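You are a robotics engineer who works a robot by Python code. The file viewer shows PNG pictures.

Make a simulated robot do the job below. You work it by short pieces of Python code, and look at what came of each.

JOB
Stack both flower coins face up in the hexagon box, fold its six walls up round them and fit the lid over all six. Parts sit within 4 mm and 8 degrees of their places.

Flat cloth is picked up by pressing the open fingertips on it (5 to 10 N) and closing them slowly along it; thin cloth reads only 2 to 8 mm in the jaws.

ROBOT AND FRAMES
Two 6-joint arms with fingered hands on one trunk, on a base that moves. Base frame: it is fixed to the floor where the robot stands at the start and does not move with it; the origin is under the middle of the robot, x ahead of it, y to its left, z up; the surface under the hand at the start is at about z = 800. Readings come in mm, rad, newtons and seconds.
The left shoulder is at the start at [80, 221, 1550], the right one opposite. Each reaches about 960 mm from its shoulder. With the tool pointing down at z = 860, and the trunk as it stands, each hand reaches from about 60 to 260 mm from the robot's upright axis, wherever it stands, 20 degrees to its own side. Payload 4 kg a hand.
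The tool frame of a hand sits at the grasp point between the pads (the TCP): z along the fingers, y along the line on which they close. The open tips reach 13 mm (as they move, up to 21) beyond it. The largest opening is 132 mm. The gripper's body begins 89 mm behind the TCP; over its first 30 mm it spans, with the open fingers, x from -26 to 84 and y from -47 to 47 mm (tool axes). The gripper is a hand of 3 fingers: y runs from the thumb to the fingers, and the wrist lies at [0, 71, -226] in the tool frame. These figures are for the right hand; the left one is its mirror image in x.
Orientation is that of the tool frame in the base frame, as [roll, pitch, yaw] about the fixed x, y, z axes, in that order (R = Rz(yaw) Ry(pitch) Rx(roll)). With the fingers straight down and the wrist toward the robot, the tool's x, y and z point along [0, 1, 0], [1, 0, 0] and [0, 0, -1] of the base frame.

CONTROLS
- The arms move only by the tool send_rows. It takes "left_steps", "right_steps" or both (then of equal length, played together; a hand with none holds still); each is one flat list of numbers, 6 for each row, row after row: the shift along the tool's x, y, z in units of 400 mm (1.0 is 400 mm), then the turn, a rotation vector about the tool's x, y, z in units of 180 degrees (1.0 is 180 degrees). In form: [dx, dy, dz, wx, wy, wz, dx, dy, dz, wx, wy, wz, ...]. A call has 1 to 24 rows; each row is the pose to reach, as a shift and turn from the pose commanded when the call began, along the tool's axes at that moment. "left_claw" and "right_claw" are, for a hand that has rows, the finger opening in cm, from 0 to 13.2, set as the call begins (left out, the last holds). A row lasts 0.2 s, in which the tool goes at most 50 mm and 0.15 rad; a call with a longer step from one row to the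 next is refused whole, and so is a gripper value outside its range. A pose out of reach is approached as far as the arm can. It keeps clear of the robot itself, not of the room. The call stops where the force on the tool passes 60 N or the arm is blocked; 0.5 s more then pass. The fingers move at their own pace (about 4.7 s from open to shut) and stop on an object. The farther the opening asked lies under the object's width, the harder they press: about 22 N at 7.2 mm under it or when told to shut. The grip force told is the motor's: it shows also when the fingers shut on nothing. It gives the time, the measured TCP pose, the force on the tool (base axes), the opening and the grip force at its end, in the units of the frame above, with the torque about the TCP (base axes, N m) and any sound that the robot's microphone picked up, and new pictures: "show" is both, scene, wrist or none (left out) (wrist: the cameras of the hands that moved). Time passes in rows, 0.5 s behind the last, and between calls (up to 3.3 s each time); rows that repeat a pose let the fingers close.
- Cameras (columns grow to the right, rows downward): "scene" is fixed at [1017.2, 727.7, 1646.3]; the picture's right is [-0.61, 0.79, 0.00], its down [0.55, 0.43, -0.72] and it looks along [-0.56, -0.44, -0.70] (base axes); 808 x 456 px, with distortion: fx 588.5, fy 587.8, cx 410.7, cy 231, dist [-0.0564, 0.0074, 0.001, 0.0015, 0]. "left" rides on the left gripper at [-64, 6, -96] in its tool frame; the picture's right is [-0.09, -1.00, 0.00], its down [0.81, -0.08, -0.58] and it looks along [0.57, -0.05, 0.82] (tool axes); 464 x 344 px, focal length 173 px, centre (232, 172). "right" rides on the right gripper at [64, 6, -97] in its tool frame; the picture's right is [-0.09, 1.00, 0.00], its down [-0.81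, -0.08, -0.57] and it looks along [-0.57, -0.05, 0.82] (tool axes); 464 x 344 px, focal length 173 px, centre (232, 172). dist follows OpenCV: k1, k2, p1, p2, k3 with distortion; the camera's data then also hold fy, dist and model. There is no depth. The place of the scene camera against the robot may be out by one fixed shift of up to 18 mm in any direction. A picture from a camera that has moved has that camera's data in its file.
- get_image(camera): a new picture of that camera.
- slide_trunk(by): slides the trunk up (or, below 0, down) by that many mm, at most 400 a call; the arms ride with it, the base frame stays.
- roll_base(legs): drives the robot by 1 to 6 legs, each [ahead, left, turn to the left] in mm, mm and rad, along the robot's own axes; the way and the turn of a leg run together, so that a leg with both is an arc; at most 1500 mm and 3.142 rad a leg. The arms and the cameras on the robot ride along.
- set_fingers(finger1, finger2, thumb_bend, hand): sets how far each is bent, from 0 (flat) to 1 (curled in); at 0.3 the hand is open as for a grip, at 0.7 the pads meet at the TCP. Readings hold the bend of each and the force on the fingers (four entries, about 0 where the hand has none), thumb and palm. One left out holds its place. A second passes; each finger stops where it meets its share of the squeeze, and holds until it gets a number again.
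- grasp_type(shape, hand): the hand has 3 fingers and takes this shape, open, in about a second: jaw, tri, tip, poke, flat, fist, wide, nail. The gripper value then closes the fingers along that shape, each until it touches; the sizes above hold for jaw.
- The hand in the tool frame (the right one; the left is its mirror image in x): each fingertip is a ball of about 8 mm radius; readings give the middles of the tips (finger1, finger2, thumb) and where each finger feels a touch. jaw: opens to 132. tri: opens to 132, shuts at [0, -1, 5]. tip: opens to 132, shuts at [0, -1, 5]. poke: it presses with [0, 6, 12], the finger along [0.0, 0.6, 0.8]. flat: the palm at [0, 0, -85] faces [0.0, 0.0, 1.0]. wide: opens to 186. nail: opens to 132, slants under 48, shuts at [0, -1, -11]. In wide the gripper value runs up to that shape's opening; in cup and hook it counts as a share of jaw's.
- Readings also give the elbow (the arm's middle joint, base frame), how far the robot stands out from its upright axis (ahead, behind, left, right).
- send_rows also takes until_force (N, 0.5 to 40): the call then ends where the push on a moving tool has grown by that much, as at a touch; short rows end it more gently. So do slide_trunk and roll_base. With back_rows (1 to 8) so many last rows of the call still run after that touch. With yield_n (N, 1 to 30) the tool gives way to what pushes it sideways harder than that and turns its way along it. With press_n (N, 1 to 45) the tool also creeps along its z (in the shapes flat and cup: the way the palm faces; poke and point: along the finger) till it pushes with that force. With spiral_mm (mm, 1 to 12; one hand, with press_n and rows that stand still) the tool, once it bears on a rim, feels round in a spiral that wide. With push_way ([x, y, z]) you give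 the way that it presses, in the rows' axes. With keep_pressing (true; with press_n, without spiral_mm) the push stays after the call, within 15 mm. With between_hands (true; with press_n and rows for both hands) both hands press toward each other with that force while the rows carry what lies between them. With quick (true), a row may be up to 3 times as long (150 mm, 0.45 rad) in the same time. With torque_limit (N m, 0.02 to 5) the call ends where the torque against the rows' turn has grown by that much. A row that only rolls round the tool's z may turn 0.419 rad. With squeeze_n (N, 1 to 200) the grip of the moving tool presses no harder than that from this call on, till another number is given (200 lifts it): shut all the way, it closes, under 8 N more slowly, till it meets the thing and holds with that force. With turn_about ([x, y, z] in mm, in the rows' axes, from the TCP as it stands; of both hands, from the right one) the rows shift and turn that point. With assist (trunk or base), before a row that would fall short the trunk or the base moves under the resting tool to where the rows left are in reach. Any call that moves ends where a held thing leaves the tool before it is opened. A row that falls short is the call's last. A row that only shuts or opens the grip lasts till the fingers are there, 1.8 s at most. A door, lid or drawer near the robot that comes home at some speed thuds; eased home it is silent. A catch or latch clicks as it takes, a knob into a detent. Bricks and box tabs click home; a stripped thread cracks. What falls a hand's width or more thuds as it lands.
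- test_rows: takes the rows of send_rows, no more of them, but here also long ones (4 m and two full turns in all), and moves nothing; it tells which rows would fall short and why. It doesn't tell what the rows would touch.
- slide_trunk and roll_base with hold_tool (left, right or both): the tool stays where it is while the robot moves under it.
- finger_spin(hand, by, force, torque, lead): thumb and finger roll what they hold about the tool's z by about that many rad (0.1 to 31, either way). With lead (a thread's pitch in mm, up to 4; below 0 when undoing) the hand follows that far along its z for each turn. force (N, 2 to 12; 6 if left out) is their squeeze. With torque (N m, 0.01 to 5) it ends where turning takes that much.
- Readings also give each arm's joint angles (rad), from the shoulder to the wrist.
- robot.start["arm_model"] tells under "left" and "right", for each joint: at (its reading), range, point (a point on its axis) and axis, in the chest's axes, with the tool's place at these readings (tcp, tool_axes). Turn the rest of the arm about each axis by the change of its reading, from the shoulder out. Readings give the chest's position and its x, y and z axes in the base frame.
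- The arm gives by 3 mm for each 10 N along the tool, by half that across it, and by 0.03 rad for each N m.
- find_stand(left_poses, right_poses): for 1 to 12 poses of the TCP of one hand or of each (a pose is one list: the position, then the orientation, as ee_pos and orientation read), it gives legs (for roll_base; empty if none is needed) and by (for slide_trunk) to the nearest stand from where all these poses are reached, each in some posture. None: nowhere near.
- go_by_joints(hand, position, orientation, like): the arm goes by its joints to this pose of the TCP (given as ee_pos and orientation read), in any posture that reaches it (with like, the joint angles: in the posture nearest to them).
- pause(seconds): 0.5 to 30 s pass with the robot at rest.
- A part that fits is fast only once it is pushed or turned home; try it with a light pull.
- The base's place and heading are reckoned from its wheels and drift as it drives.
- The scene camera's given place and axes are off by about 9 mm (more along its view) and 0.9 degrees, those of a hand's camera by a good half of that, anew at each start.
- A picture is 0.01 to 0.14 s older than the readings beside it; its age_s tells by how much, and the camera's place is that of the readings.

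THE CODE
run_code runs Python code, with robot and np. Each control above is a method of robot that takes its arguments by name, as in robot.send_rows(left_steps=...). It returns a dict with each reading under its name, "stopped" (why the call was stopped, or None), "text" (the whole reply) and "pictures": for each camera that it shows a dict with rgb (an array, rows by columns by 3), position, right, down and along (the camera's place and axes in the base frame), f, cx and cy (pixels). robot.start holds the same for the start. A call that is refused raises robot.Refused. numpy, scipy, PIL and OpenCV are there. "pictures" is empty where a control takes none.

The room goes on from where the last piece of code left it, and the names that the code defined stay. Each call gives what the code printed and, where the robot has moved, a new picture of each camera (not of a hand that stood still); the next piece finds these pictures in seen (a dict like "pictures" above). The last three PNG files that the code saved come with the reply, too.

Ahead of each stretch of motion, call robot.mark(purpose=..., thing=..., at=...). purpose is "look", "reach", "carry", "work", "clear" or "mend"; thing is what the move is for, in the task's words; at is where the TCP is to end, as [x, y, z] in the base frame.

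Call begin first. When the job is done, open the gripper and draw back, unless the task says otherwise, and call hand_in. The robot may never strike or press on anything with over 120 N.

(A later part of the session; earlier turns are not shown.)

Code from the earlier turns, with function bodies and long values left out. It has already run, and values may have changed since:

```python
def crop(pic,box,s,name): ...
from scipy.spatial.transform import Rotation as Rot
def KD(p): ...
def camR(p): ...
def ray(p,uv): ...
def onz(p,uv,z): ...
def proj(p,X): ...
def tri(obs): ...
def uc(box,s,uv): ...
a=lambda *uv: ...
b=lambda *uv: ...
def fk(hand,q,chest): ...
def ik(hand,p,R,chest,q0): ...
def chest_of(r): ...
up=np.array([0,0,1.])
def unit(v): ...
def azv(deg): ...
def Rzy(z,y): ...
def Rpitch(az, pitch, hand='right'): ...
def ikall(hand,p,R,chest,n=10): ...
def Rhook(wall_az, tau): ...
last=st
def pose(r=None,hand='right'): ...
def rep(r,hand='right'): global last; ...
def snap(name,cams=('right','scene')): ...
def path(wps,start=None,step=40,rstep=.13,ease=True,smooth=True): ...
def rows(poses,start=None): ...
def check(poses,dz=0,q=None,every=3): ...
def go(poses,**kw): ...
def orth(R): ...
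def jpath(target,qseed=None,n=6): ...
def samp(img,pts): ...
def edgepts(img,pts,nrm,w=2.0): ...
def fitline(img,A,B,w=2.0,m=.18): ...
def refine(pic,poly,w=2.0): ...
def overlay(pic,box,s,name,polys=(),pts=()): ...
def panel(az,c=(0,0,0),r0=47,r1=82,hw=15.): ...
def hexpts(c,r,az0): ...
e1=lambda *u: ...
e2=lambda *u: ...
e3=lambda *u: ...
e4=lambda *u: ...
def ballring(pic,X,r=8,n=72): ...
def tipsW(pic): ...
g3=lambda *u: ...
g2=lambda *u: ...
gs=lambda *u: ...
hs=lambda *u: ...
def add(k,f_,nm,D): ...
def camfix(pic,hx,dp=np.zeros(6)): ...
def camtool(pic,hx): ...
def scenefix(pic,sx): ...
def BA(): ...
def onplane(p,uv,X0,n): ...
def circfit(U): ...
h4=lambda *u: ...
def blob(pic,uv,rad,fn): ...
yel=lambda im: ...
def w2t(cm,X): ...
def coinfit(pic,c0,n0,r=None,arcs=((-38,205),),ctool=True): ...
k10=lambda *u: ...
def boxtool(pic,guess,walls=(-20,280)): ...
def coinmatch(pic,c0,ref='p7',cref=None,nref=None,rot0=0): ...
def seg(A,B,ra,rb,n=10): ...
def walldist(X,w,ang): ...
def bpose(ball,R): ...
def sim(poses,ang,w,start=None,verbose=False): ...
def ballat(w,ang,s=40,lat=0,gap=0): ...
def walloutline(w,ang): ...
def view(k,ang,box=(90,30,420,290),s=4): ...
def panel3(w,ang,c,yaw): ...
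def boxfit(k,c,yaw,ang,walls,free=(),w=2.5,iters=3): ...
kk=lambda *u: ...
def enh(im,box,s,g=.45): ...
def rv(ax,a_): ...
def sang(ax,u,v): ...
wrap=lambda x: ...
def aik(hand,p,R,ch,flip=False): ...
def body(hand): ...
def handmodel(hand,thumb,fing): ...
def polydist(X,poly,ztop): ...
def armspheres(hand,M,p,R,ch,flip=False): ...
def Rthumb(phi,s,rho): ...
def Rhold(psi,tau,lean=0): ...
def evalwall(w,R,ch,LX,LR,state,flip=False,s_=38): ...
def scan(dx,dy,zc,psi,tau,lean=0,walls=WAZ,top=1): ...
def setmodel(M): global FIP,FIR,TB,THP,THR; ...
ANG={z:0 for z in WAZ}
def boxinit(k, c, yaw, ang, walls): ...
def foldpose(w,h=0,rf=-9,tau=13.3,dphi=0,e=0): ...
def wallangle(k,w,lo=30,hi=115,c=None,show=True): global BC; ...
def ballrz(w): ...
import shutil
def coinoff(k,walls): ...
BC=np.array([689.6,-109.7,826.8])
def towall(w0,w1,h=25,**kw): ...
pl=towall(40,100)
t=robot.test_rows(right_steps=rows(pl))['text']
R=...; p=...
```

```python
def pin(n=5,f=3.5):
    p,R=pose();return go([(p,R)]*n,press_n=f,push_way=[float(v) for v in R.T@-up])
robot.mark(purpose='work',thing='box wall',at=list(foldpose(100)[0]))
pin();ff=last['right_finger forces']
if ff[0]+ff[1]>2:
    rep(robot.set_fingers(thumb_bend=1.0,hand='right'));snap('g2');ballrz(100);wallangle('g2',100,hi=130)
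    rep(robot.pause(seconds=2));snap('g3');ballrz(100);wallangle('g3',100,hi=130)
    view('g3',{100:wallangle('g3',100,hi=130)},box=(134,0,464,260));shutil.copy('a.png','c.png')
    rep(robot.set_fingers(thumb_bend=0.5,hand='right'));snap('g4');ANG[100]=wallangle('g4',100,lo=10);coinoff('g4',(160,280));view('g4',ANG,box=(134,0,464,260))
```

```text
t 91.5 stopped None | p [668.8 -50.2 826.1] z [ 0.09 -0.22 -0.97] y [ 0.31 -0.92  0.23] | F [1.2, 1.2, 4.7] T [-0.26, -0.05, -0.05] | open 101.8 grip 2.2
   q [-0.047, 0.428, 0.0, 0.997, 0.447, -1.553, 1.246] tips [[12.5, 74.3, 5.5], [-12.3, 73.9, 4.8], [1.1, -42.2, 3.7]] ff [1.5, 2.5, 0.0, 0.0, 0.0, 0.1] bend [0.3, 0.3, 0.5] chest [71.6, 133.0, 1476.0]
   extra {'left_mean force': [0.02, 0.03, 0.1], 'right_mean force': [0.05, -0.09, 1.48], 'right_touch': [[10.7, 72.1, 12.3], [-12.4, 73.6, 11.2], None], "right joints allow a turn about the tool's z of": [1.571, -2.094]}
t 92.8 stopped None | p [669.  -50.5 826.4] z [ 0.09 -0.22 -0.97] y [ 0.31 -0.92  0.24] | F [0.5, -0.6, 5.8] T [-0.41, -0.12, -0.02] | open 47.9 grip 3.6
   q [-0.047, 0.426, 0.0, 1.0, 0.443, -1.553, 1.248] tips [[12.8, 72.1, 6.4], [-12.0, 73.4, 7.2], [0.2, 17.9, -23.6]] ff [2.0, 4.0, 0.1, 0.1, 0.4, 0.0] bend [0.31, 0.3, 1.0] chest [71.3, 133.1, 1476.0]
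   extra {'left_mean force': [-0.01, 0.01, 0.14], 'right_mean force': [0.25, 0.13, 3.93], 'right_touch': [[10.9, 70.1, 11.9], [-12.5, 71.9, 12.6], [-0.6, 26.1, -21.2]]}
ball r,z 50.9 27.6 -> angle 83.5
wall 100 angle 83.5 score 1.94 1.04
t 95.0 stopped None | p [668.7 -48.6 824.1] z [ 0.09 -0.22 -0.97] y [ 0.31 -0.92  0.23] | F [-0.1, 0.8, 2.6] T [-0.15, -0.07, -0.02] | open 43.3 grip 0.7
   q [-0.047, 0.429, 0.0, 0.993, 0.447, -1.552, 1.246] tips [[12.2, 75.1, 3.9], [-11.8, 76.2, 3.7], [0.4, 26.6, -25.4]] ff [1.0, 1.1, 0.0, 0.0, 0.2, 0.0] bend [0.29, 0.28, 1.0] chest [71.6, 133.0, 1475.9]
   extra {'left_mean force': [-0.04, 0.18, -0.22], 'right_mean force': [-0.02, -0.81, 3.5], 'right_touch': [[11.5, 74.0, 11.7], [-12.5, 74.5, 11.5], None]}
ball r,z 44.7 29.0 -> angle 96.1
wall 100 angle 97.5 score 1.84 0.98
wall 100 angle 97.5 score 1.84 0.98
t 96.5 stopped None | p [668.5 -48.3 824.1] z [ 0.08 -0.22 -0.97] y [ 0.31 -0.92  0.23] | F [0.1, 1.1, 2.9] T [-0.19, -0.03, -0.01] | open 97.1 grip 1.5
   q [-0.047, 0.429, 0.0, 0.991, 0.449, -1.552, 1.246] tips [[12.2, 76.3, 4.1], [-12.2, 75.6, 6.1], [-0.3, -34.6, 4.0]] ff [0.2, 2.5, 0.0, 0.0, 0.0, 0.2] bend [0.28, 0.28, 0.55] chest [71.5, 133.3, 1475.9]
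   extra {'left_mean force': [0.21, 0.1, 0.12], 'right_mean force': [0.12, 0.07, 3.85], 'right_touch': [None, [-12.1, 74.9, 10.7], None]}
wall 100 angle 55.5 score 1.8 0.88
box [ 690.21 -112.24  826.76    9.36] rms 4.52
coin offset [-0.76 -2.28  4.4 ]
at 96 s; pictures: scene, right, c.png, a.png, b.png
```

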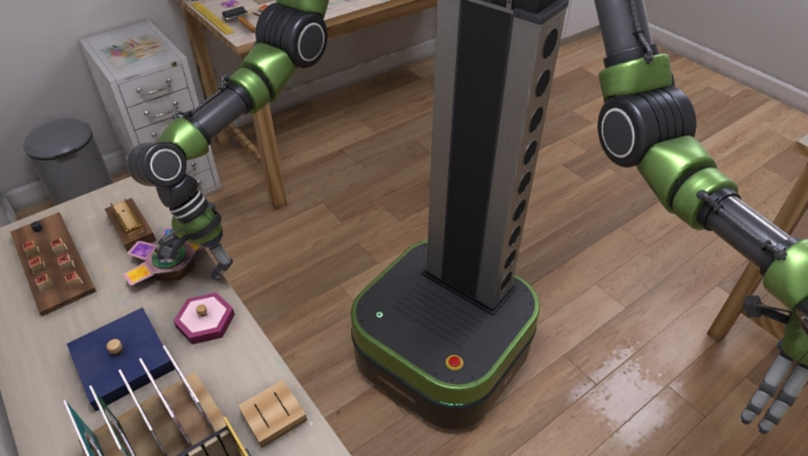

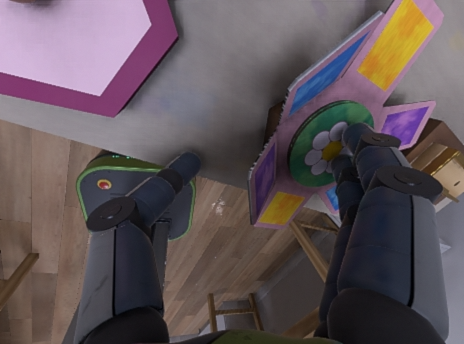

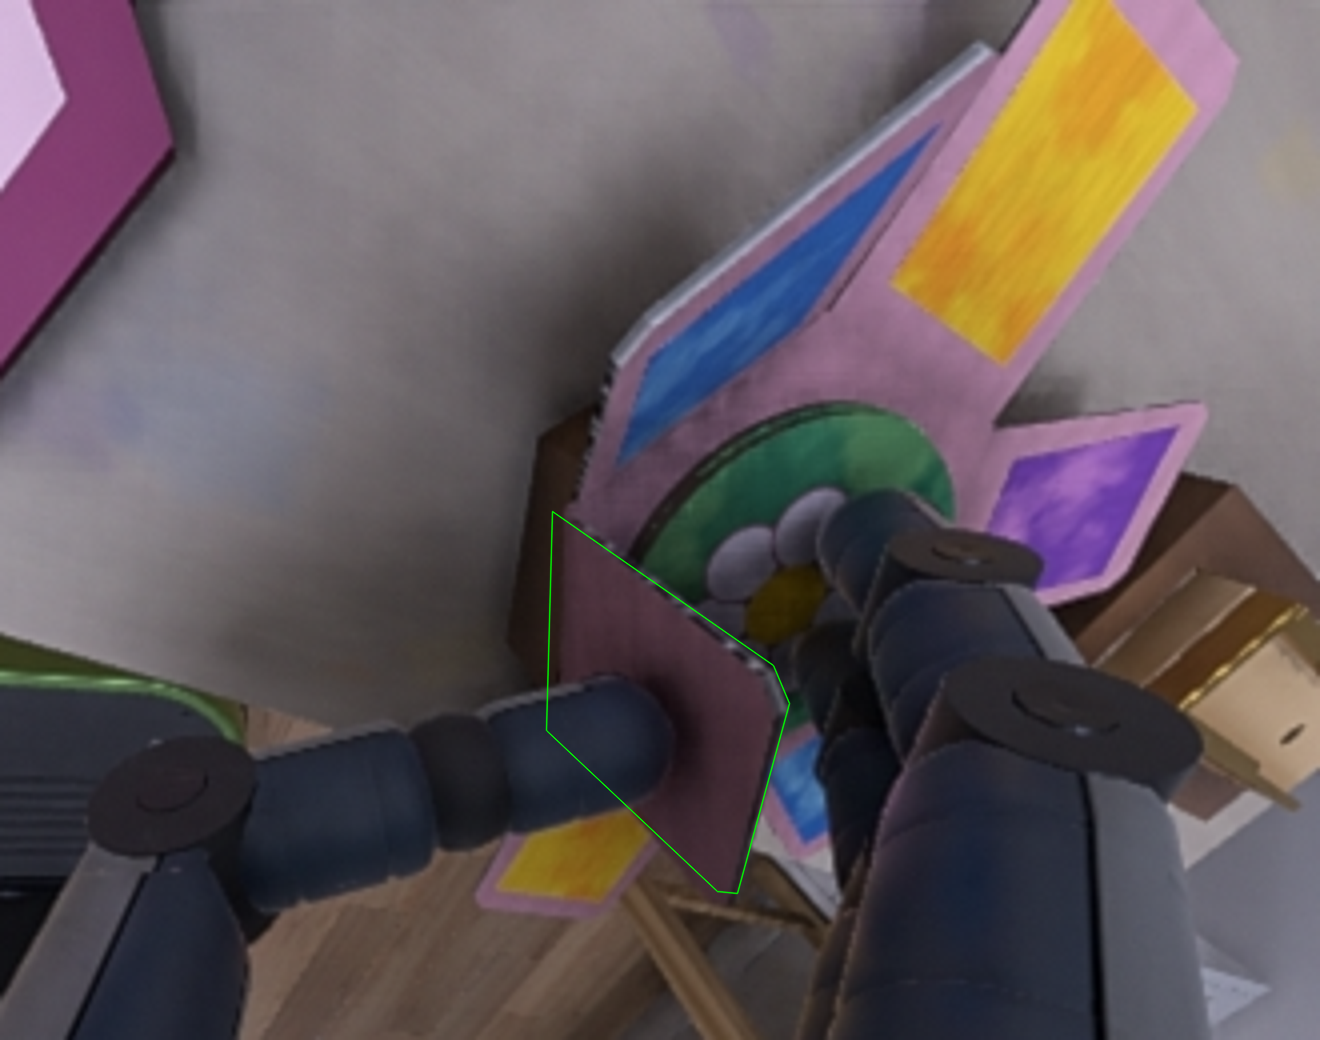

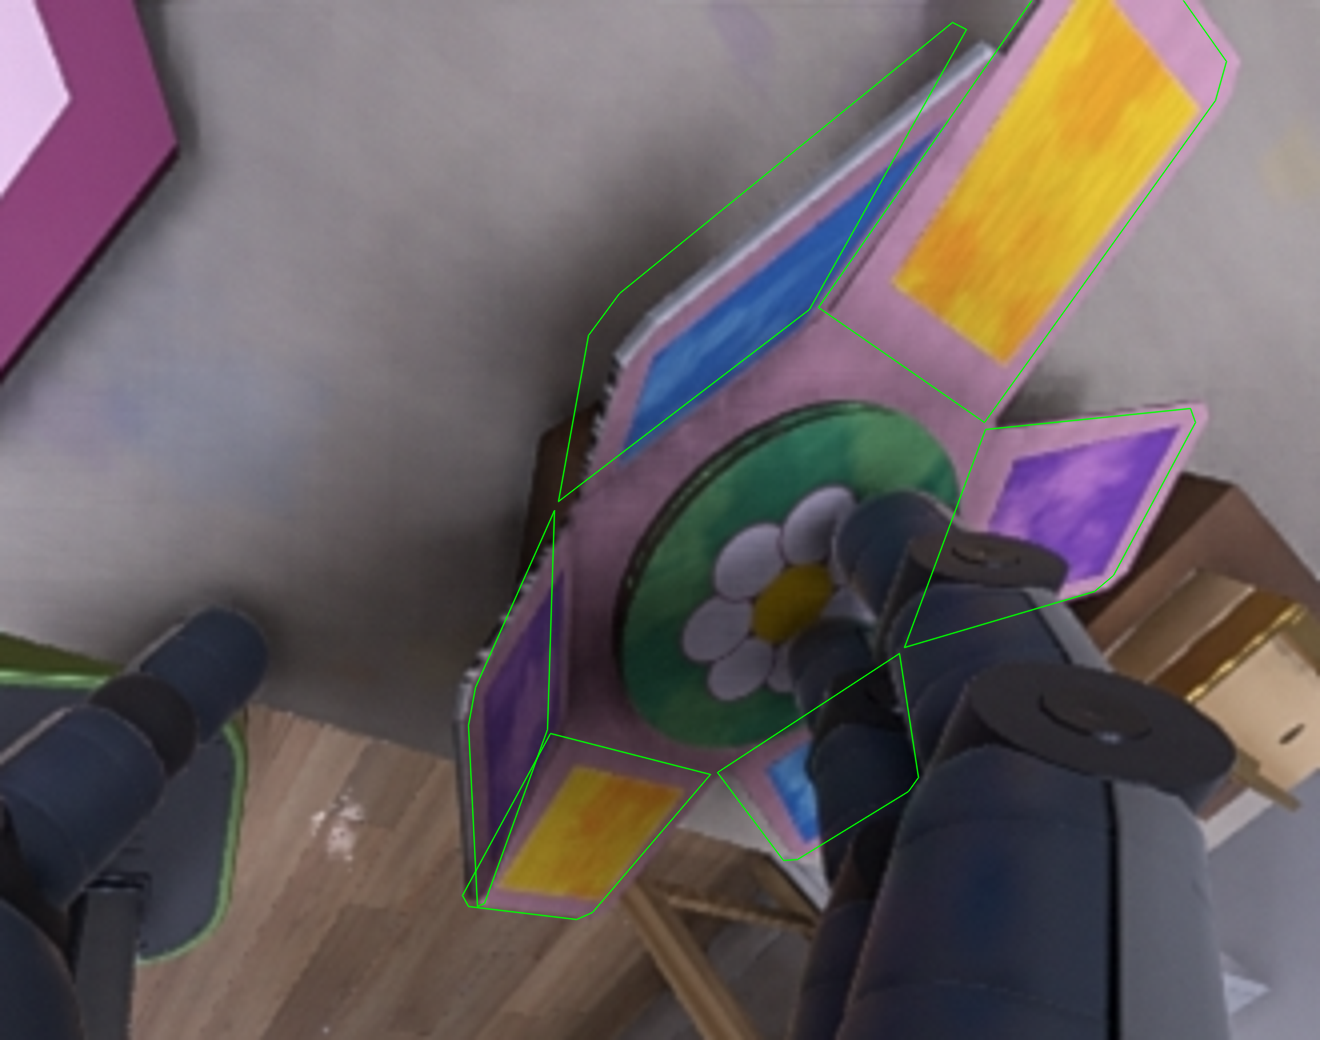

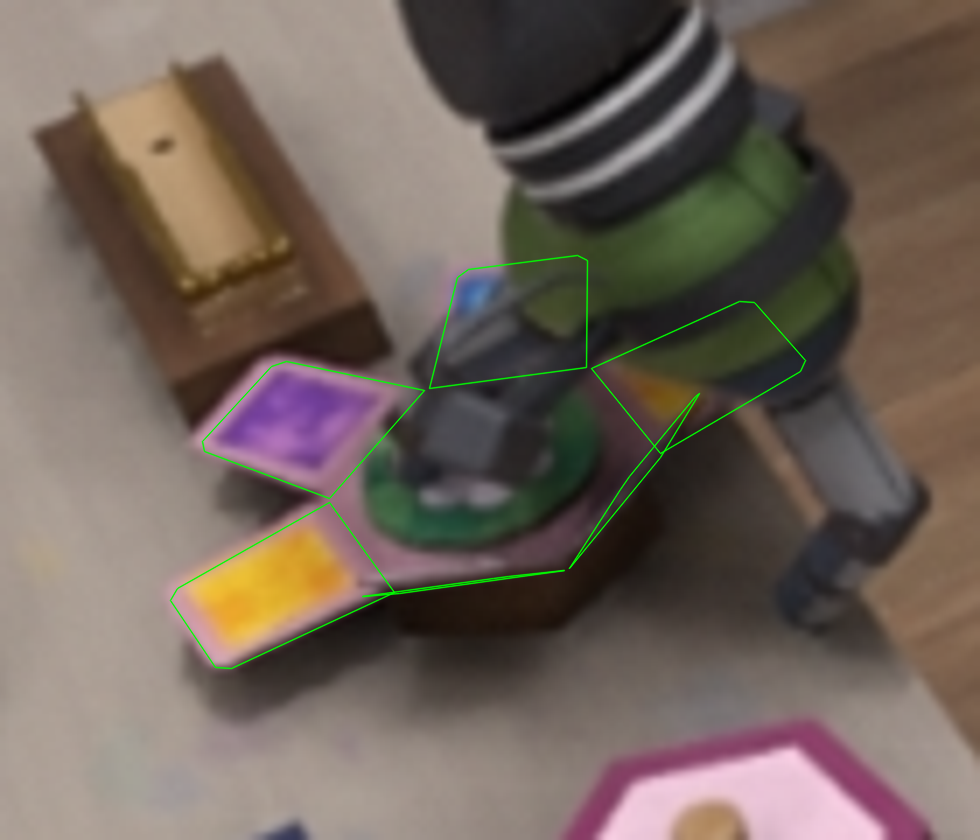

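```python
BC=np.array([690.4,-112.2,826.8]);BYAW=9.
rep(robot.set_fingers(thumb_bend=1.0,hand='right'));ballrz(100)
for s in (2,3,3):
    rep(robot.pause(seconds=s));snap('g5',('right',));ballrz(100);wallangle('g5',100,hi=130)
snap('g5');view('g5',{100:wallangle('g5',100,hi=130),-20:0,280:0,160:0},box=(134,0,464,260))
```

```text
t 97.7 stopped None | p [670.1 -50.7 826.1] z [ 0.09 -0.22 -0.97] y [ 0.31 -0.92  0.24] | F [0.0, -2.3, 4.8] T [-0.4, -0.13, 0.02] | open 46.6 grip 2.7
   q [-0.047, 0.429, 0.0, 0.997, 0.443, -1.552, 1.248] tips [[11.4, 72.3, 5.3], [-12.6, 71.9, 5.8], [-0.7, 16.6, -17.9]] ff [2.5, 3.3, 0.0, 0.0, 0.2, 0.1] bend [0.31, 0.31, 1.0] chest [71.3, 132.8, 1476.0]
   extra {'left_mean force': [-0.08, 0.07, 0.2], 'right_mean force': [-0.26, -0.35, 3.81], 'right_touch': [[11.2, 71.0, 12.8], [-11.4, 70.9, 11.7], None]}
ball r,z 52.9 21.4 -> angle 77.0
t 99.8 stopped None | p [670.1 -50.6 826.1] z [ 0.09 -0.22 -0.97] y [ 0.31 -0.92  0.24] | F [-0.1, -1.8, 5.6] T [-0.4, -0.17, -0.07] | open 45.5 grip 3.0
   q [-0.047, 0.428, 0.0, 0.997, 0.442, -1.552, 1.248] tips [[11.4, 72.3, 5.3], [-12.6, 71.9, 5.8], [-0.8, 18.0, -19.1]] ff [2.6, 3.5, 0.1, 0.0, 0.3, 0.0] bend [0.31, 0.31, 1.0] chest [71.3, 132.8, 1475.9]
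   extra {'left_mean force': [-0.06, 0.22, -0.18], 'right_mean force': [0.14, -2.15, 5.99], 'right_touch': [[10.6, 70.9, 11.7], [-12.1, 71.0, 12.3], None]}
ball r,z 51.9 22.9 -> angle 79.9
wall 100 angle 82.5 score 2.05 1.04
t 102.8 stopped None | p [670.1 -50.5 826.1] z [ 0.09 -0.22 -0.97] y [ 0.31 -0.92  0.24] | F [-0.2, -1.6, 6.5] T [-0.42, -0.12, -0.03] | open 45.4 grip 3.5
   q [-0.047, 0.428, 0.0, 0.998, 0.442, -1.552, 1.25] tips [[11.4, 72.3, 5.3], [-12.6, 71.9, 5.8], [-0.8, 18.0, -19.1]] ff [2.6, 3.6, 0.0, 0.0, 0.2, 0.0] bend [0.31, 0.31, 1.0] chest [71.3, 132.9, 1475.9]
   extra {'left_mean force': [-0.17, 0.04, -0.11], 'right_mean force': [0.23, -1.85, 6.0], 'right_touch': [[11.0, 71.3, 13.6], [-12.4, 71.5, 12.1], None]}
ball r,z 52.0 22.9 -> angle 79.7
wall 100 angle 83.0 score 2.01 1.05
t 105.8 stopped None | p [670.1 -50.4 826.2] z [ 0.09 -0.22 -0.97] y [ 0.31 -0.92  0.24] | F [0.1, -1.3, 6.1] T [-0.41, -0.13, -0.02] | open 45.4 grip 3.2
   q [-0.047, 0.428, 0.0, 0.998, 0.442, -1.552, 1.25] tips [[11.4, 72.3, 5.3], [-12.6, 71.9, 5.8], [-0.8, 18.0, -19.1]] ff [2.6, 3.7, 0.0, 0.0, 0.3, 0.0] bend [0.31, 0.31, 1.0] chest [71.3, 132.9, 1475.9]
   extra {'left_mean force': [0.13, 0.07, -0.05], 'right_mean force': [0.34, -1.67, 6.09], 'right_touch': [[10.9, 71.0, 13.1], [-12.5, 70.2, 12.0], None]}
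ball r,z 52.1 23.0 -> angle 79.5
wall 100 angle 83.0 score 2.04 1.04
wall 100 angle 83.0 score 2.03 1.04
at 106 s; pictures: scene, right, a.png, b.png
```

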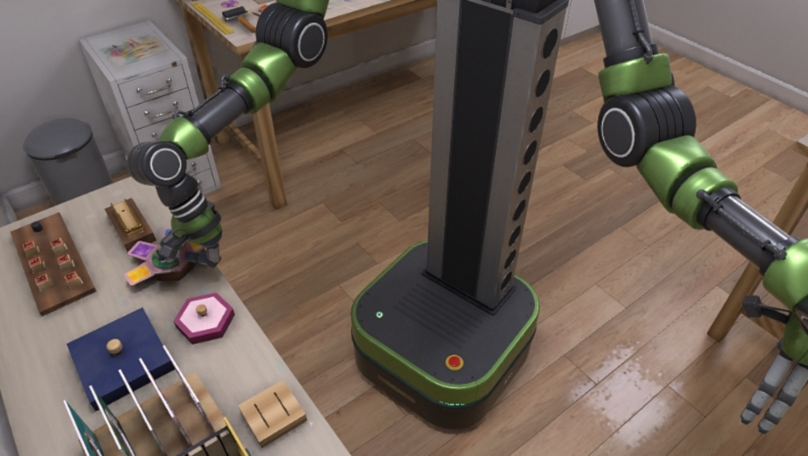

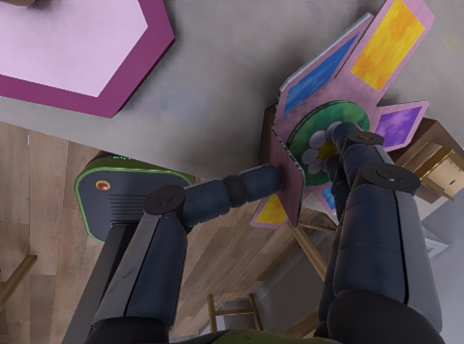

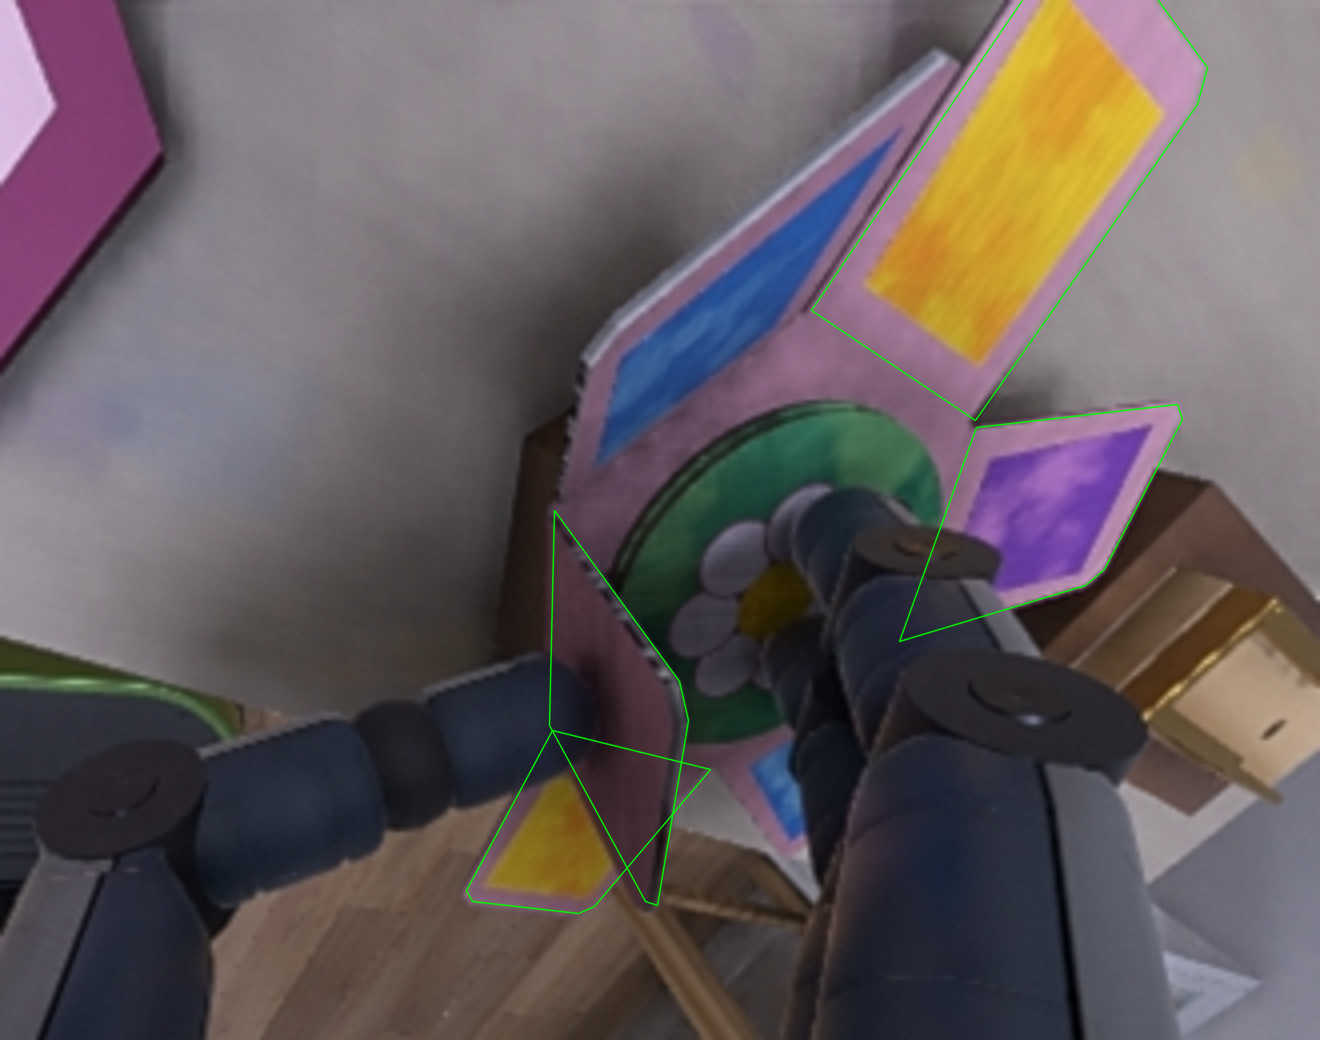

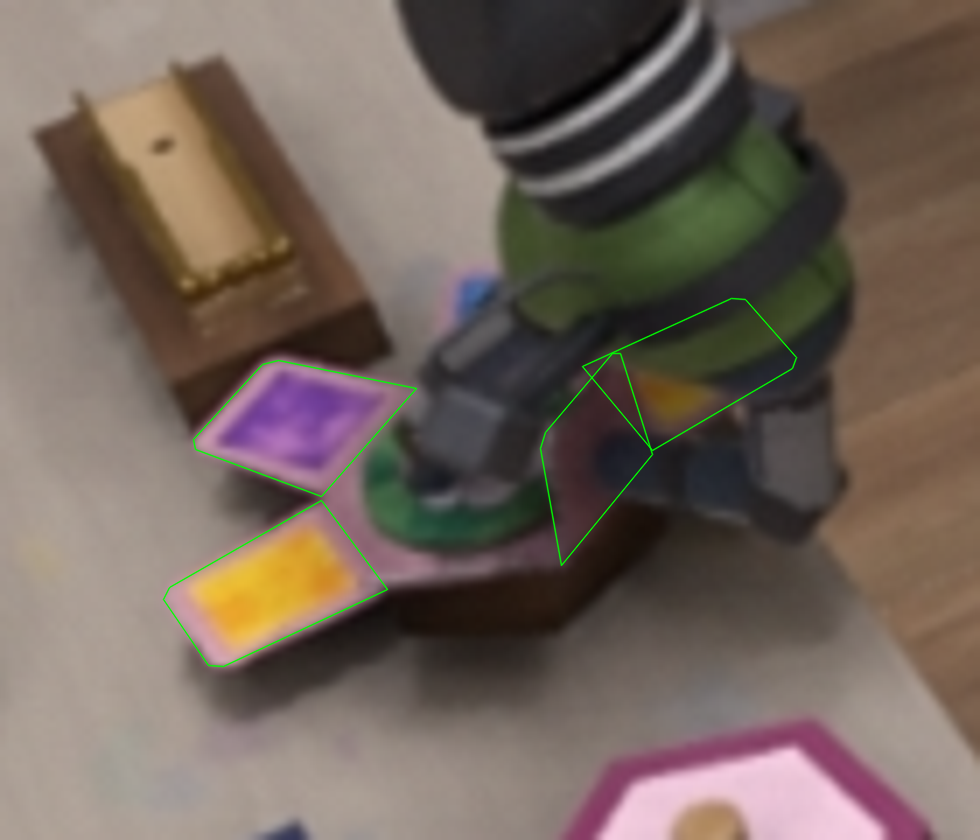

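```python
rep(robot.set_fingers(thumb_bend=0.48,hand='right'));snap('g6');ANG[100]=wallangle('g6',100,lo=10)
p,R=pose()
wp=[(p+up*7,R),foldpose(112,9,tau=15),foldpose(130,9,tau=16),foldpose(150,7,tau=15),foldpose(160,3,tau=14)]
pl=path(wp,step=10,rstep=.135);t=robot.test_rows(right_steps=rows(pl))['text'];print(len(pl),t)
tb=np.array(last['right_fingertips'][2]);print([(round(np.linalg.norm((p_+R_@tb-BC)[:2])),round((p_+R_@tb)[2])) for p_,R_ in pl])
if 'fall short' not in t and tb[1]<-39:
    robot.mark(purpose='reach',thing='box wall',at=list(foldpose(160)[0]))
    go(pl);snap('h1');p,R=pose();print([(p+R@np.array(t)-BC) for t in last['right_fingertips']]);view('h1',ANG,box=(134,0,464,260));coinoff('h1',(160,220))
```

```text
t 107.1 stopped None | p [670.1 -50.6 826.3] z [ 0.09 -0.22 -0.97] y [ 0.31 -0.92  0.24] | F [-0.5, -2.8, 6.1] T [-0.39, -0.14, -0.02] | open 98.1 grip 3.2
   q [-0.045, 0.429, 0.0, 0.997, 0.445, -1.553, 1.246] tips [[11.9, 72.9, 5.3], [-11.8, 72.1, 6.1], [0.4, -40.0, 5.4]] ff [2.9, 3.4, 0.1, 0.1, 0.0, 0.0] bend [0.3, 0.3, 0.52] chest [71.2, 132.8, 1476.0]
   extra {'left_mean force': [-0.21, 0.06, 0.08], 'right_mean force': [0.23, -0.69, 2.84], 'right_touch': [[11.2, 71.7, 12.2], [-11.4, 71.9, 12.4], None]}
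wall 100 angle 48.0 score 2.07 0.92
10 every row is in reach
right fingertips at the last pose, as now bent (base frame): [[700.0, -101.0, 836.0], [695.0, -125.0, 837.0], [589.0, -92.0, 812.0]]
[(102, 817), (102, 819), (101, 818), (101, 817), (101, 817), (101, 816), (101, 816), (101, 816), (101, 815), (102, 814)]
t 108.2 stopped stopped in row 3 (right hand): the held thing left the tool; the commanded pose is now the measured one | p [658.  -55.4 830.5] z [ 0.12 -0.21 -0.97] y [ 0.49 -0.84  0.24] | F [0.1, 0.7, -0.7] T [-0.04, -0.03, -0.01] | open 104.5 grip 0.0
   q [-0.045, 0.396, 0.0, 1.061, 0.401, -1.672, 1.086] tips [[11.4, 73.9, 5.4], [-11.3, 73.7, 5.3], [-0.2, -45.3, 3.8]] ff [0.0, 0.0, 0.0, 0.1, 0.0, 0.0] bend [0.3, 0.3, 0.48] chest [71.7, 132.9, 1475.9]
   extra {"right joints allow a turn about the tool's z of": [1.745, -4.189], 'stopped in row 3 (right hand)': 'the held thing left the tool; the commanded pose is now the measured one'}
[array([14.03, -0.71, 16.26]), array([ -5.74, -11.88,  16.35]), array([-54.14,  93.96, -10.91])]
box [ 689.5  -112.81  825.54    8.61] rms 3.13
coin offset [ 0.25 -1.44  4.4 ]
at 108 s; pictures: scene, right, a.png, b.png
```

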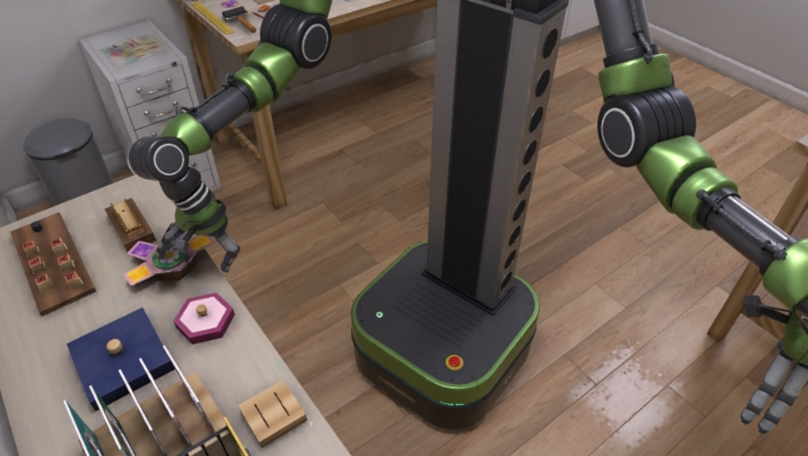

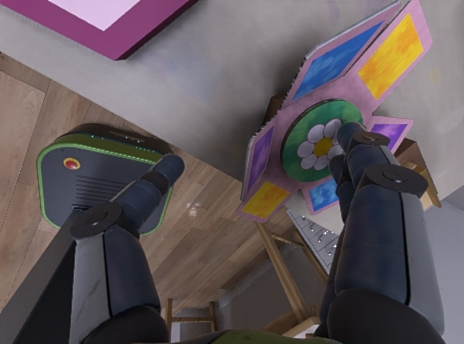

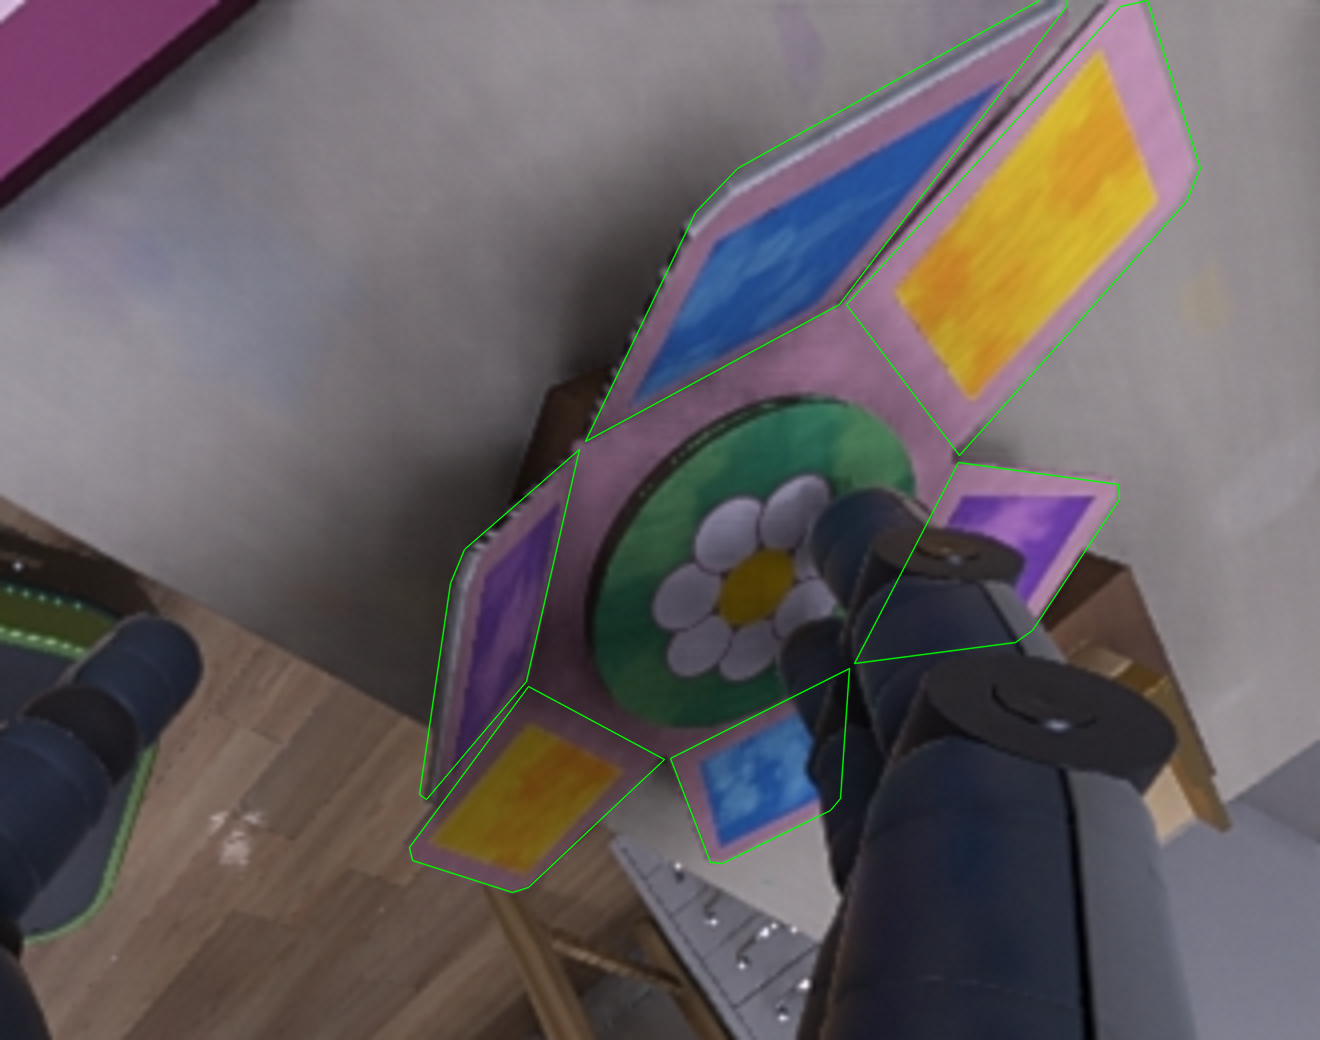

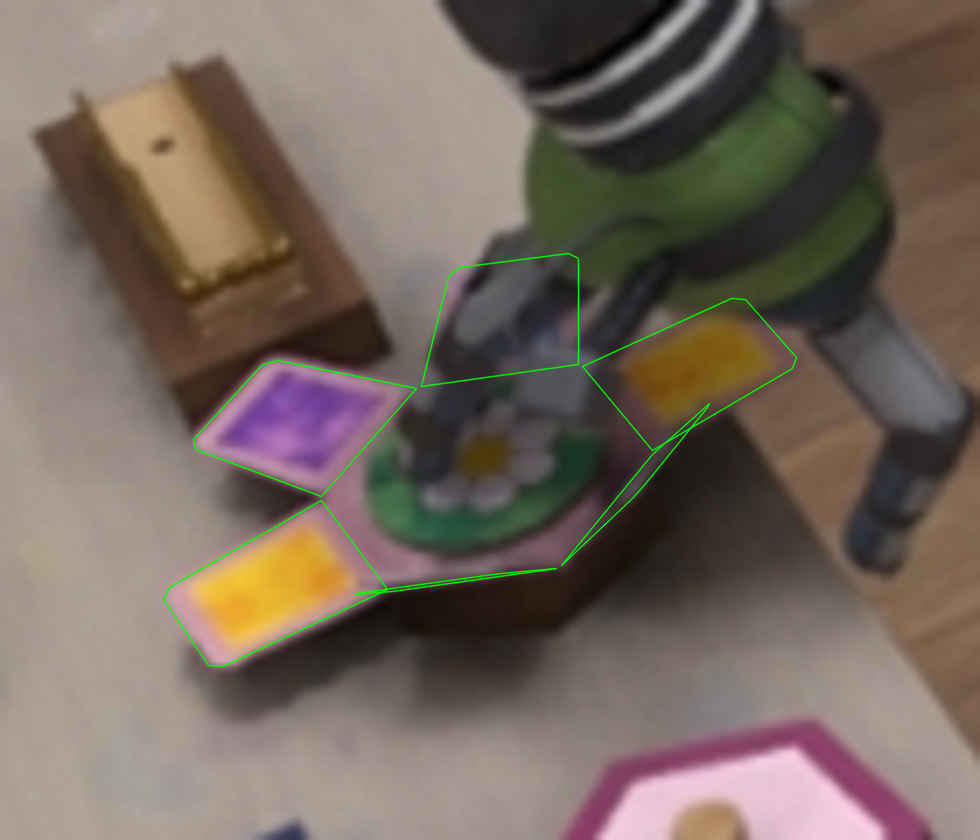

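```python
def gow(wp,**kw):
    """follow waypoints; carry on if the call ends only because the fingers left the coin"""
    pl=path(wp,**kw);r=go(pl)
    if r['stopped'] and 'held thing left' in r['stopped']:
        p,R=pose();i=int(np.argmin([np.linalg.norm(a_-p)+100*Rot.from_matrix(b_@R.T).magnitude() for a_,b_ in pl]))
        r=go(path(pl[min(i+1,len(pl)-1):],**kw))
    return r
def tipsrel(w):
    p,R=pose();T=[p+R@np.array(t)-BC for t in last['right_fingertips']];print('tips (r,lat,z)',np.array([[t@azv(w+BYAW),t@azv(w+BYAW+90),t[2]] for t in T]).round(1).tolist())
ANG[40]=48
gow([foldpose(130,9,tau=16),foldpose(150,7,tau=15),foldpose(160,3,tau=14)],step=12,rstep=.135);tipsrel(160);snap('h2');coinoff('h2',(160,220))
robot.mark(purpose='work',thing='box wall',at=list(foldpose(160)[0]))
pin(f=3);ff=last['right_finger forces']
if ff[0]+ff[1]>2:
    rep(robot.set_fingers(thumb_bend=1.0,hand='right'));snap('h3');ballrz(160);view('h3',{160:wallangle('h3',160,hi=130),220:0,-20:0},box=(134,0,464,260))
```

```text
t 110.3 stopped None | p [626.7 -99.1 829.2] z [ 0.24 -0.04 -0.97] y [ 0.95 -0.18  0.25] | F [-0.8, -0.3, 0.4] T [0.0, 0.01, -0.03] | open 104.5 grip 0.1
   q [0.023, 0.314, 0.0, 1.178, 0.079, -1.936, 0.173] tips [[11.4, 73.9, 5.4], [-11.3, 73.7, 5.3], [-0.2, -45.3, 3.8]] ff [0.1, 0.1, 0.0, 0.1, 0.0, 0.1] bend [0.3, 0.3, 0.48] chest [72.0, 132.7, 1475.9]
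   extra {"right joints allow a turn about the tool's z of": [2.793, -3.142]}
tips (r,lat,z) [[-7.9, -12.3, 15.4], [-7.7, 10.4, 15.4], [108.0, -0.4, -12.4]]
box [ 688.96 -111.33  827.72    9.19] rms 0.51
coin offset [-0.39 -1.59  4.4 ]
t 111.9 stopped None | p [627.6 -98.7 825.2] z [ 0.24 -0.05 -0.97] y [ 0.95 -0.18  0.25] | F [0.6, -0.9, 1.4] T [-0.05, -0.15, -0.03] | open 105.6 grip 1.4
   q [0.021, 0.316, 0.0, 1.162, 0.079, -1.916, 0.176] tips [[12.4, 74.9, 5.7], [-12.3, 75.2, 4.8], [-0.2, -45.3, 3.8]] ff [0.9, 1.0, 0.1, 0.0, 0.1, 0.0] bend [0.29, 0.29, 0.48] chest [71.5, 132.8, 1475.9]
   extra {'left_mean force': [-0.21, 0.12, 0.0], 'right_mean force': [-0.27, -0.03, 0.65], 'right_touch': [[11.4, 72.4, 12.4], [-12.0, 73.1, 11.8], None], "right joints allow a turn about the tool's z of": [2.793, -3.142]}
at 112 s; pictures: scene, right
```

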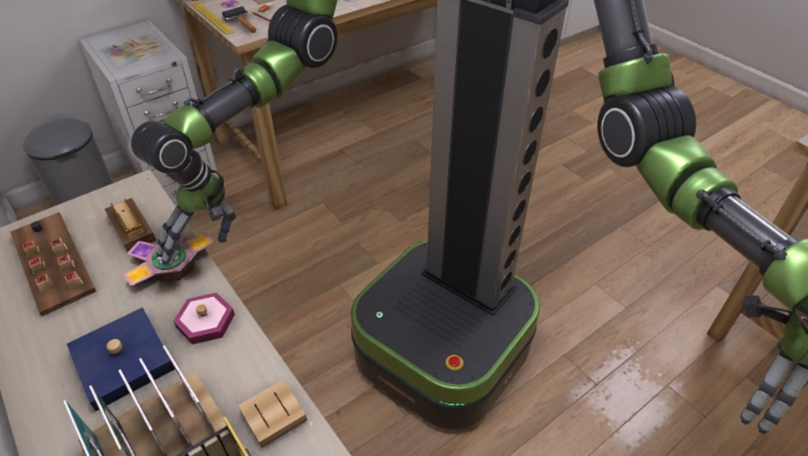

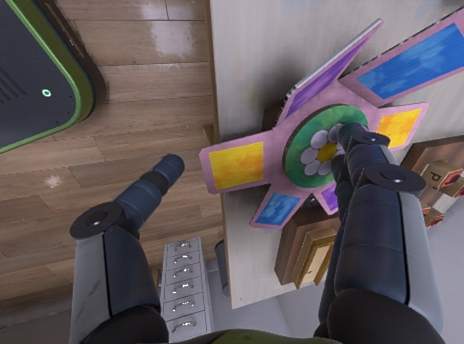

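```python
BC=np.array([689.3,-111.6,827.3])
pin(2,f=3.8)
rep(robot.set_fingers(thumb_bend=1.0,hand='right'));snap('h3');ballrz(160);view('h3',{160:wallangle('h3',160,hi=130),220:0,-20:0},box=(134,0,464,260))
```

```text
t 112.5 stopped None | p [627.6 -98.1 825.3] z [ 0.25 -0.05 -0.97] y [ 0.95 -0.18  0.25] | F [0.8, -0.3, 3.2] T [-0.02, -0.23, 0.01] | open 104.5 grip 1.3
   q [0.021, 0.316, 0.0, 1.164, 0.077, -1.913, 0.175] tips [[12.4, 75.0, 5.0], [-12.2, 73.3, 5.2], [-0.2, -45.3, 3.8]] ff [1.5, 1.6, 0.0, 0.1, 0.1, 0.0] bend [0.3, 0.3, 0.48] chest [71.6, 132.9, 1475.9]
   extra {'left_mean force': [-0.16, -0.03, -0.7], 'right_mean force': [1.18, 0.07, 2.44], 'right_touch': [[11.2, 71.6, 11.4], [-11.5, 72.1, 12.1], None], "right joints allow a turn about the tool's z of": [2.793, -3.142]}
t 113.8 stopped None | p [627.6 -98.3 825.2] z [ 0.25 -0.05 -0.97] y [ 0.95 -0.18  0.25] | F [0.6, 0.3, 1.9] T [-0.03, -0.22, 0.01] | open 49.6 grip 2.4
   q [0.021, 0.316, 0.0, 1.162, 0.077, -1.913, 0.175] tips [[12.3, 73.4, 4.7], [-11.7, 73.9, 4.5], [-0.3, 15.0, -18.8]] ff [2.5, 1.3, 0.0, 0.0, 0.7, 0.0] bend [0.3, 0.3, 1.0] chest [71.6, 132.8, 1475.9]
   extra {'left_mean force': [0.09, -0.32, -0.05], 'right_mean force': [0.23, 0.23, 2.37], 'right_touch': [[12.2, 72.3, 12.1], [-11.7, 72.6, 12.0], [-0.5, 22.8, -19.6]]}
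ball r,z 53.3 20.7 -> angle 75.5
wall 160 angle 74.0 score 2.4 1.14
at 114 s; pictures: scene, right, a.png, b.png
```

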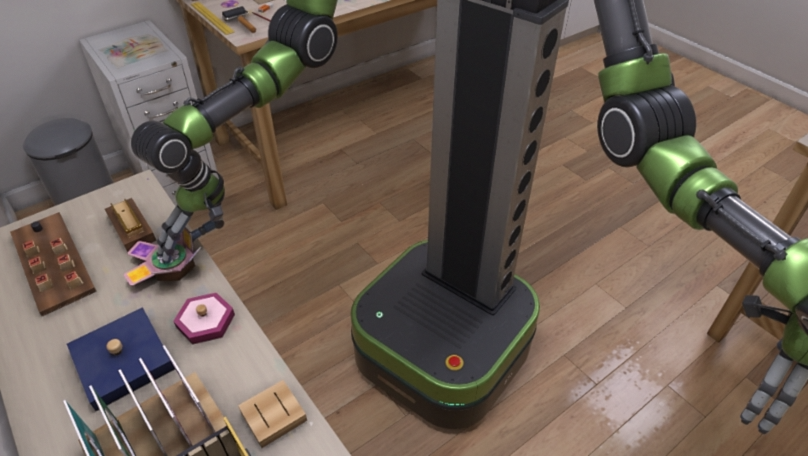

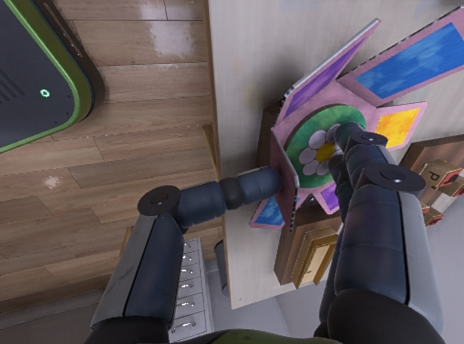

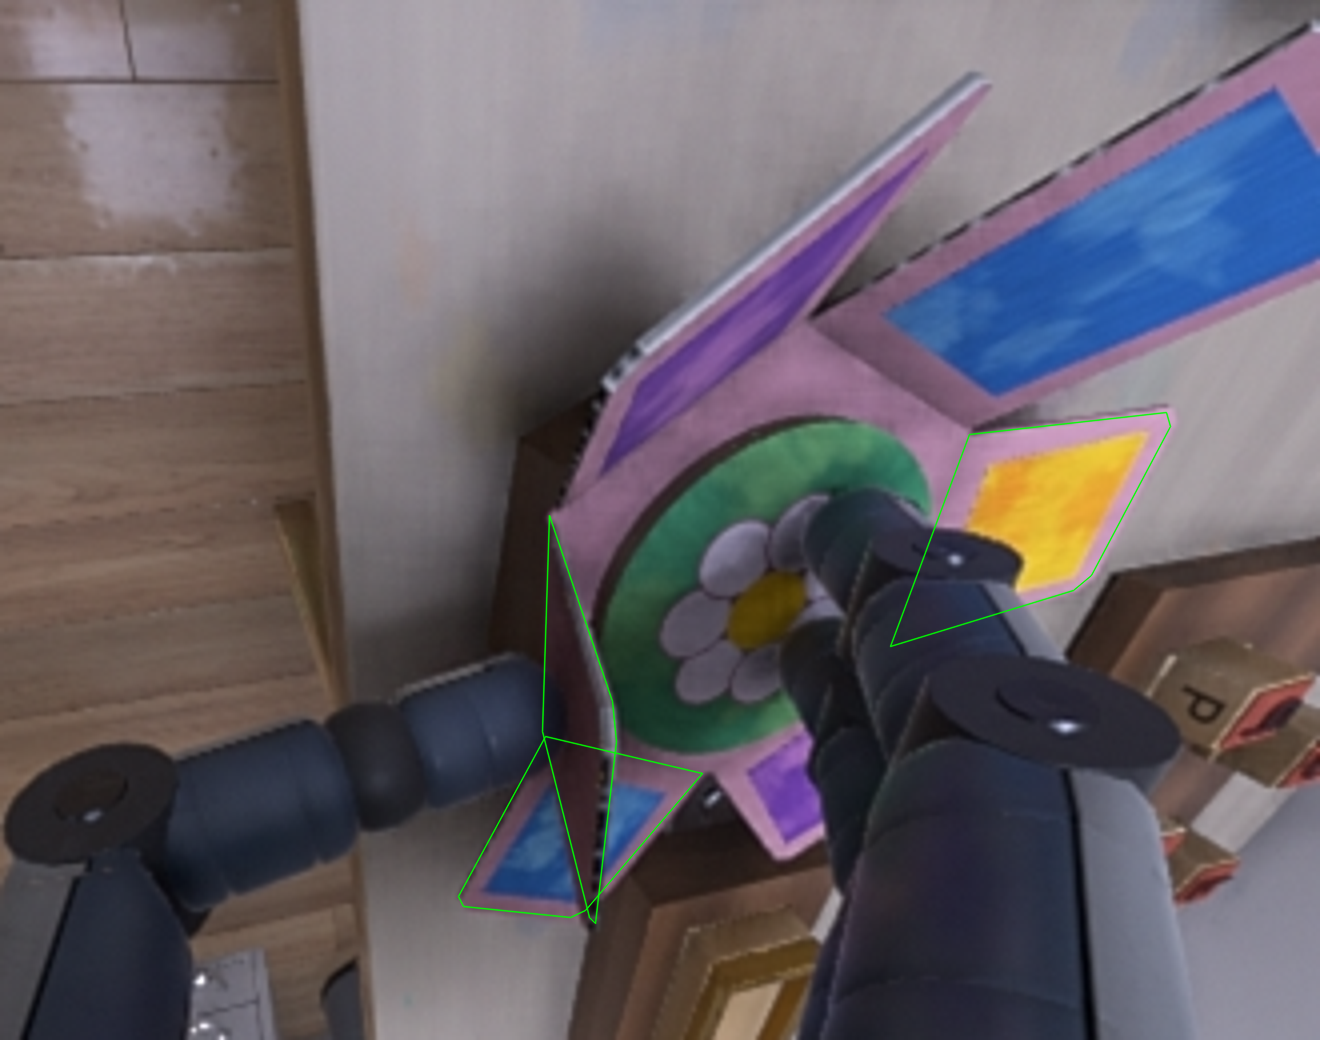

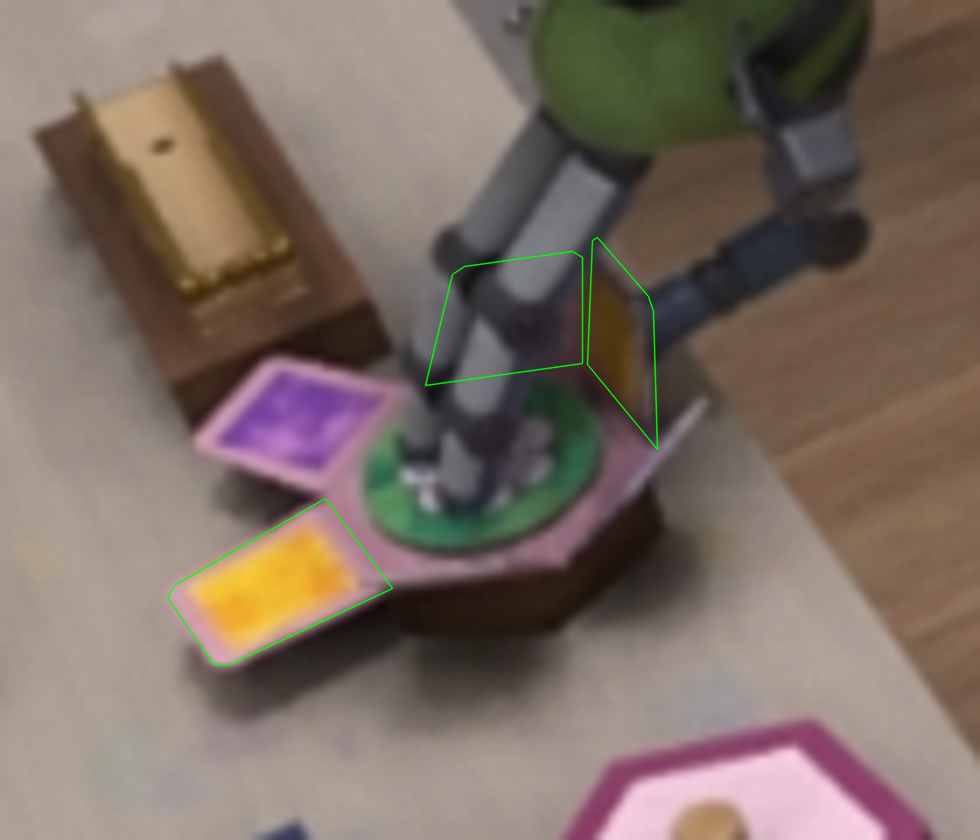

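```python
rep(robot.set_fingers(thumb_bend=1.0,hand='right'));snap('h4');ballrz(160);a_=wallangle('h4',160,hi=130);view('h4',{160:a_,220:0,-20:0},box=(134,0,464,260))
```

```text
t 115.2 stopped None | p [627.1 -98.3 824.9] z [ 0.24 -0.05 -0.97] y [ 0.95 -0.18  0.25] | F [-0.8, 0.8, 2.2] T [-0.02, -0.14, 0.01] | open 38.6 grip 0.8
   q [0.021, 0.316, 0.0, 1.161, 0.077, -1.915, 0.175] tips [[11.7, 75.5, 3.6], [-11.5, 74.8, 5.1], [-1.7, 35.0, -29.3]] ff [0.4, 1.6, 0.0, 0.1, 0.5, 0.1] bend [0.29, 0.29, 0.92] chest [71.5, 132.8, 1475.9]
   extra {'left_mean force': [0.13, 0.07, 0.35], 'right_mean force': [-0.22, 0.43, 2.1], 'right_touch': [[11.8, 72.7, 11.4], [-11.3, 74.7, 11.8], [0.1, 41.3, -21.2]]}
ball r,z 36.9 35.5 -> angle 107.5
wall 160 angle 112.5 score 1.8 0.92
at 115 s; pictures: scene, right, a.png, b.png
```

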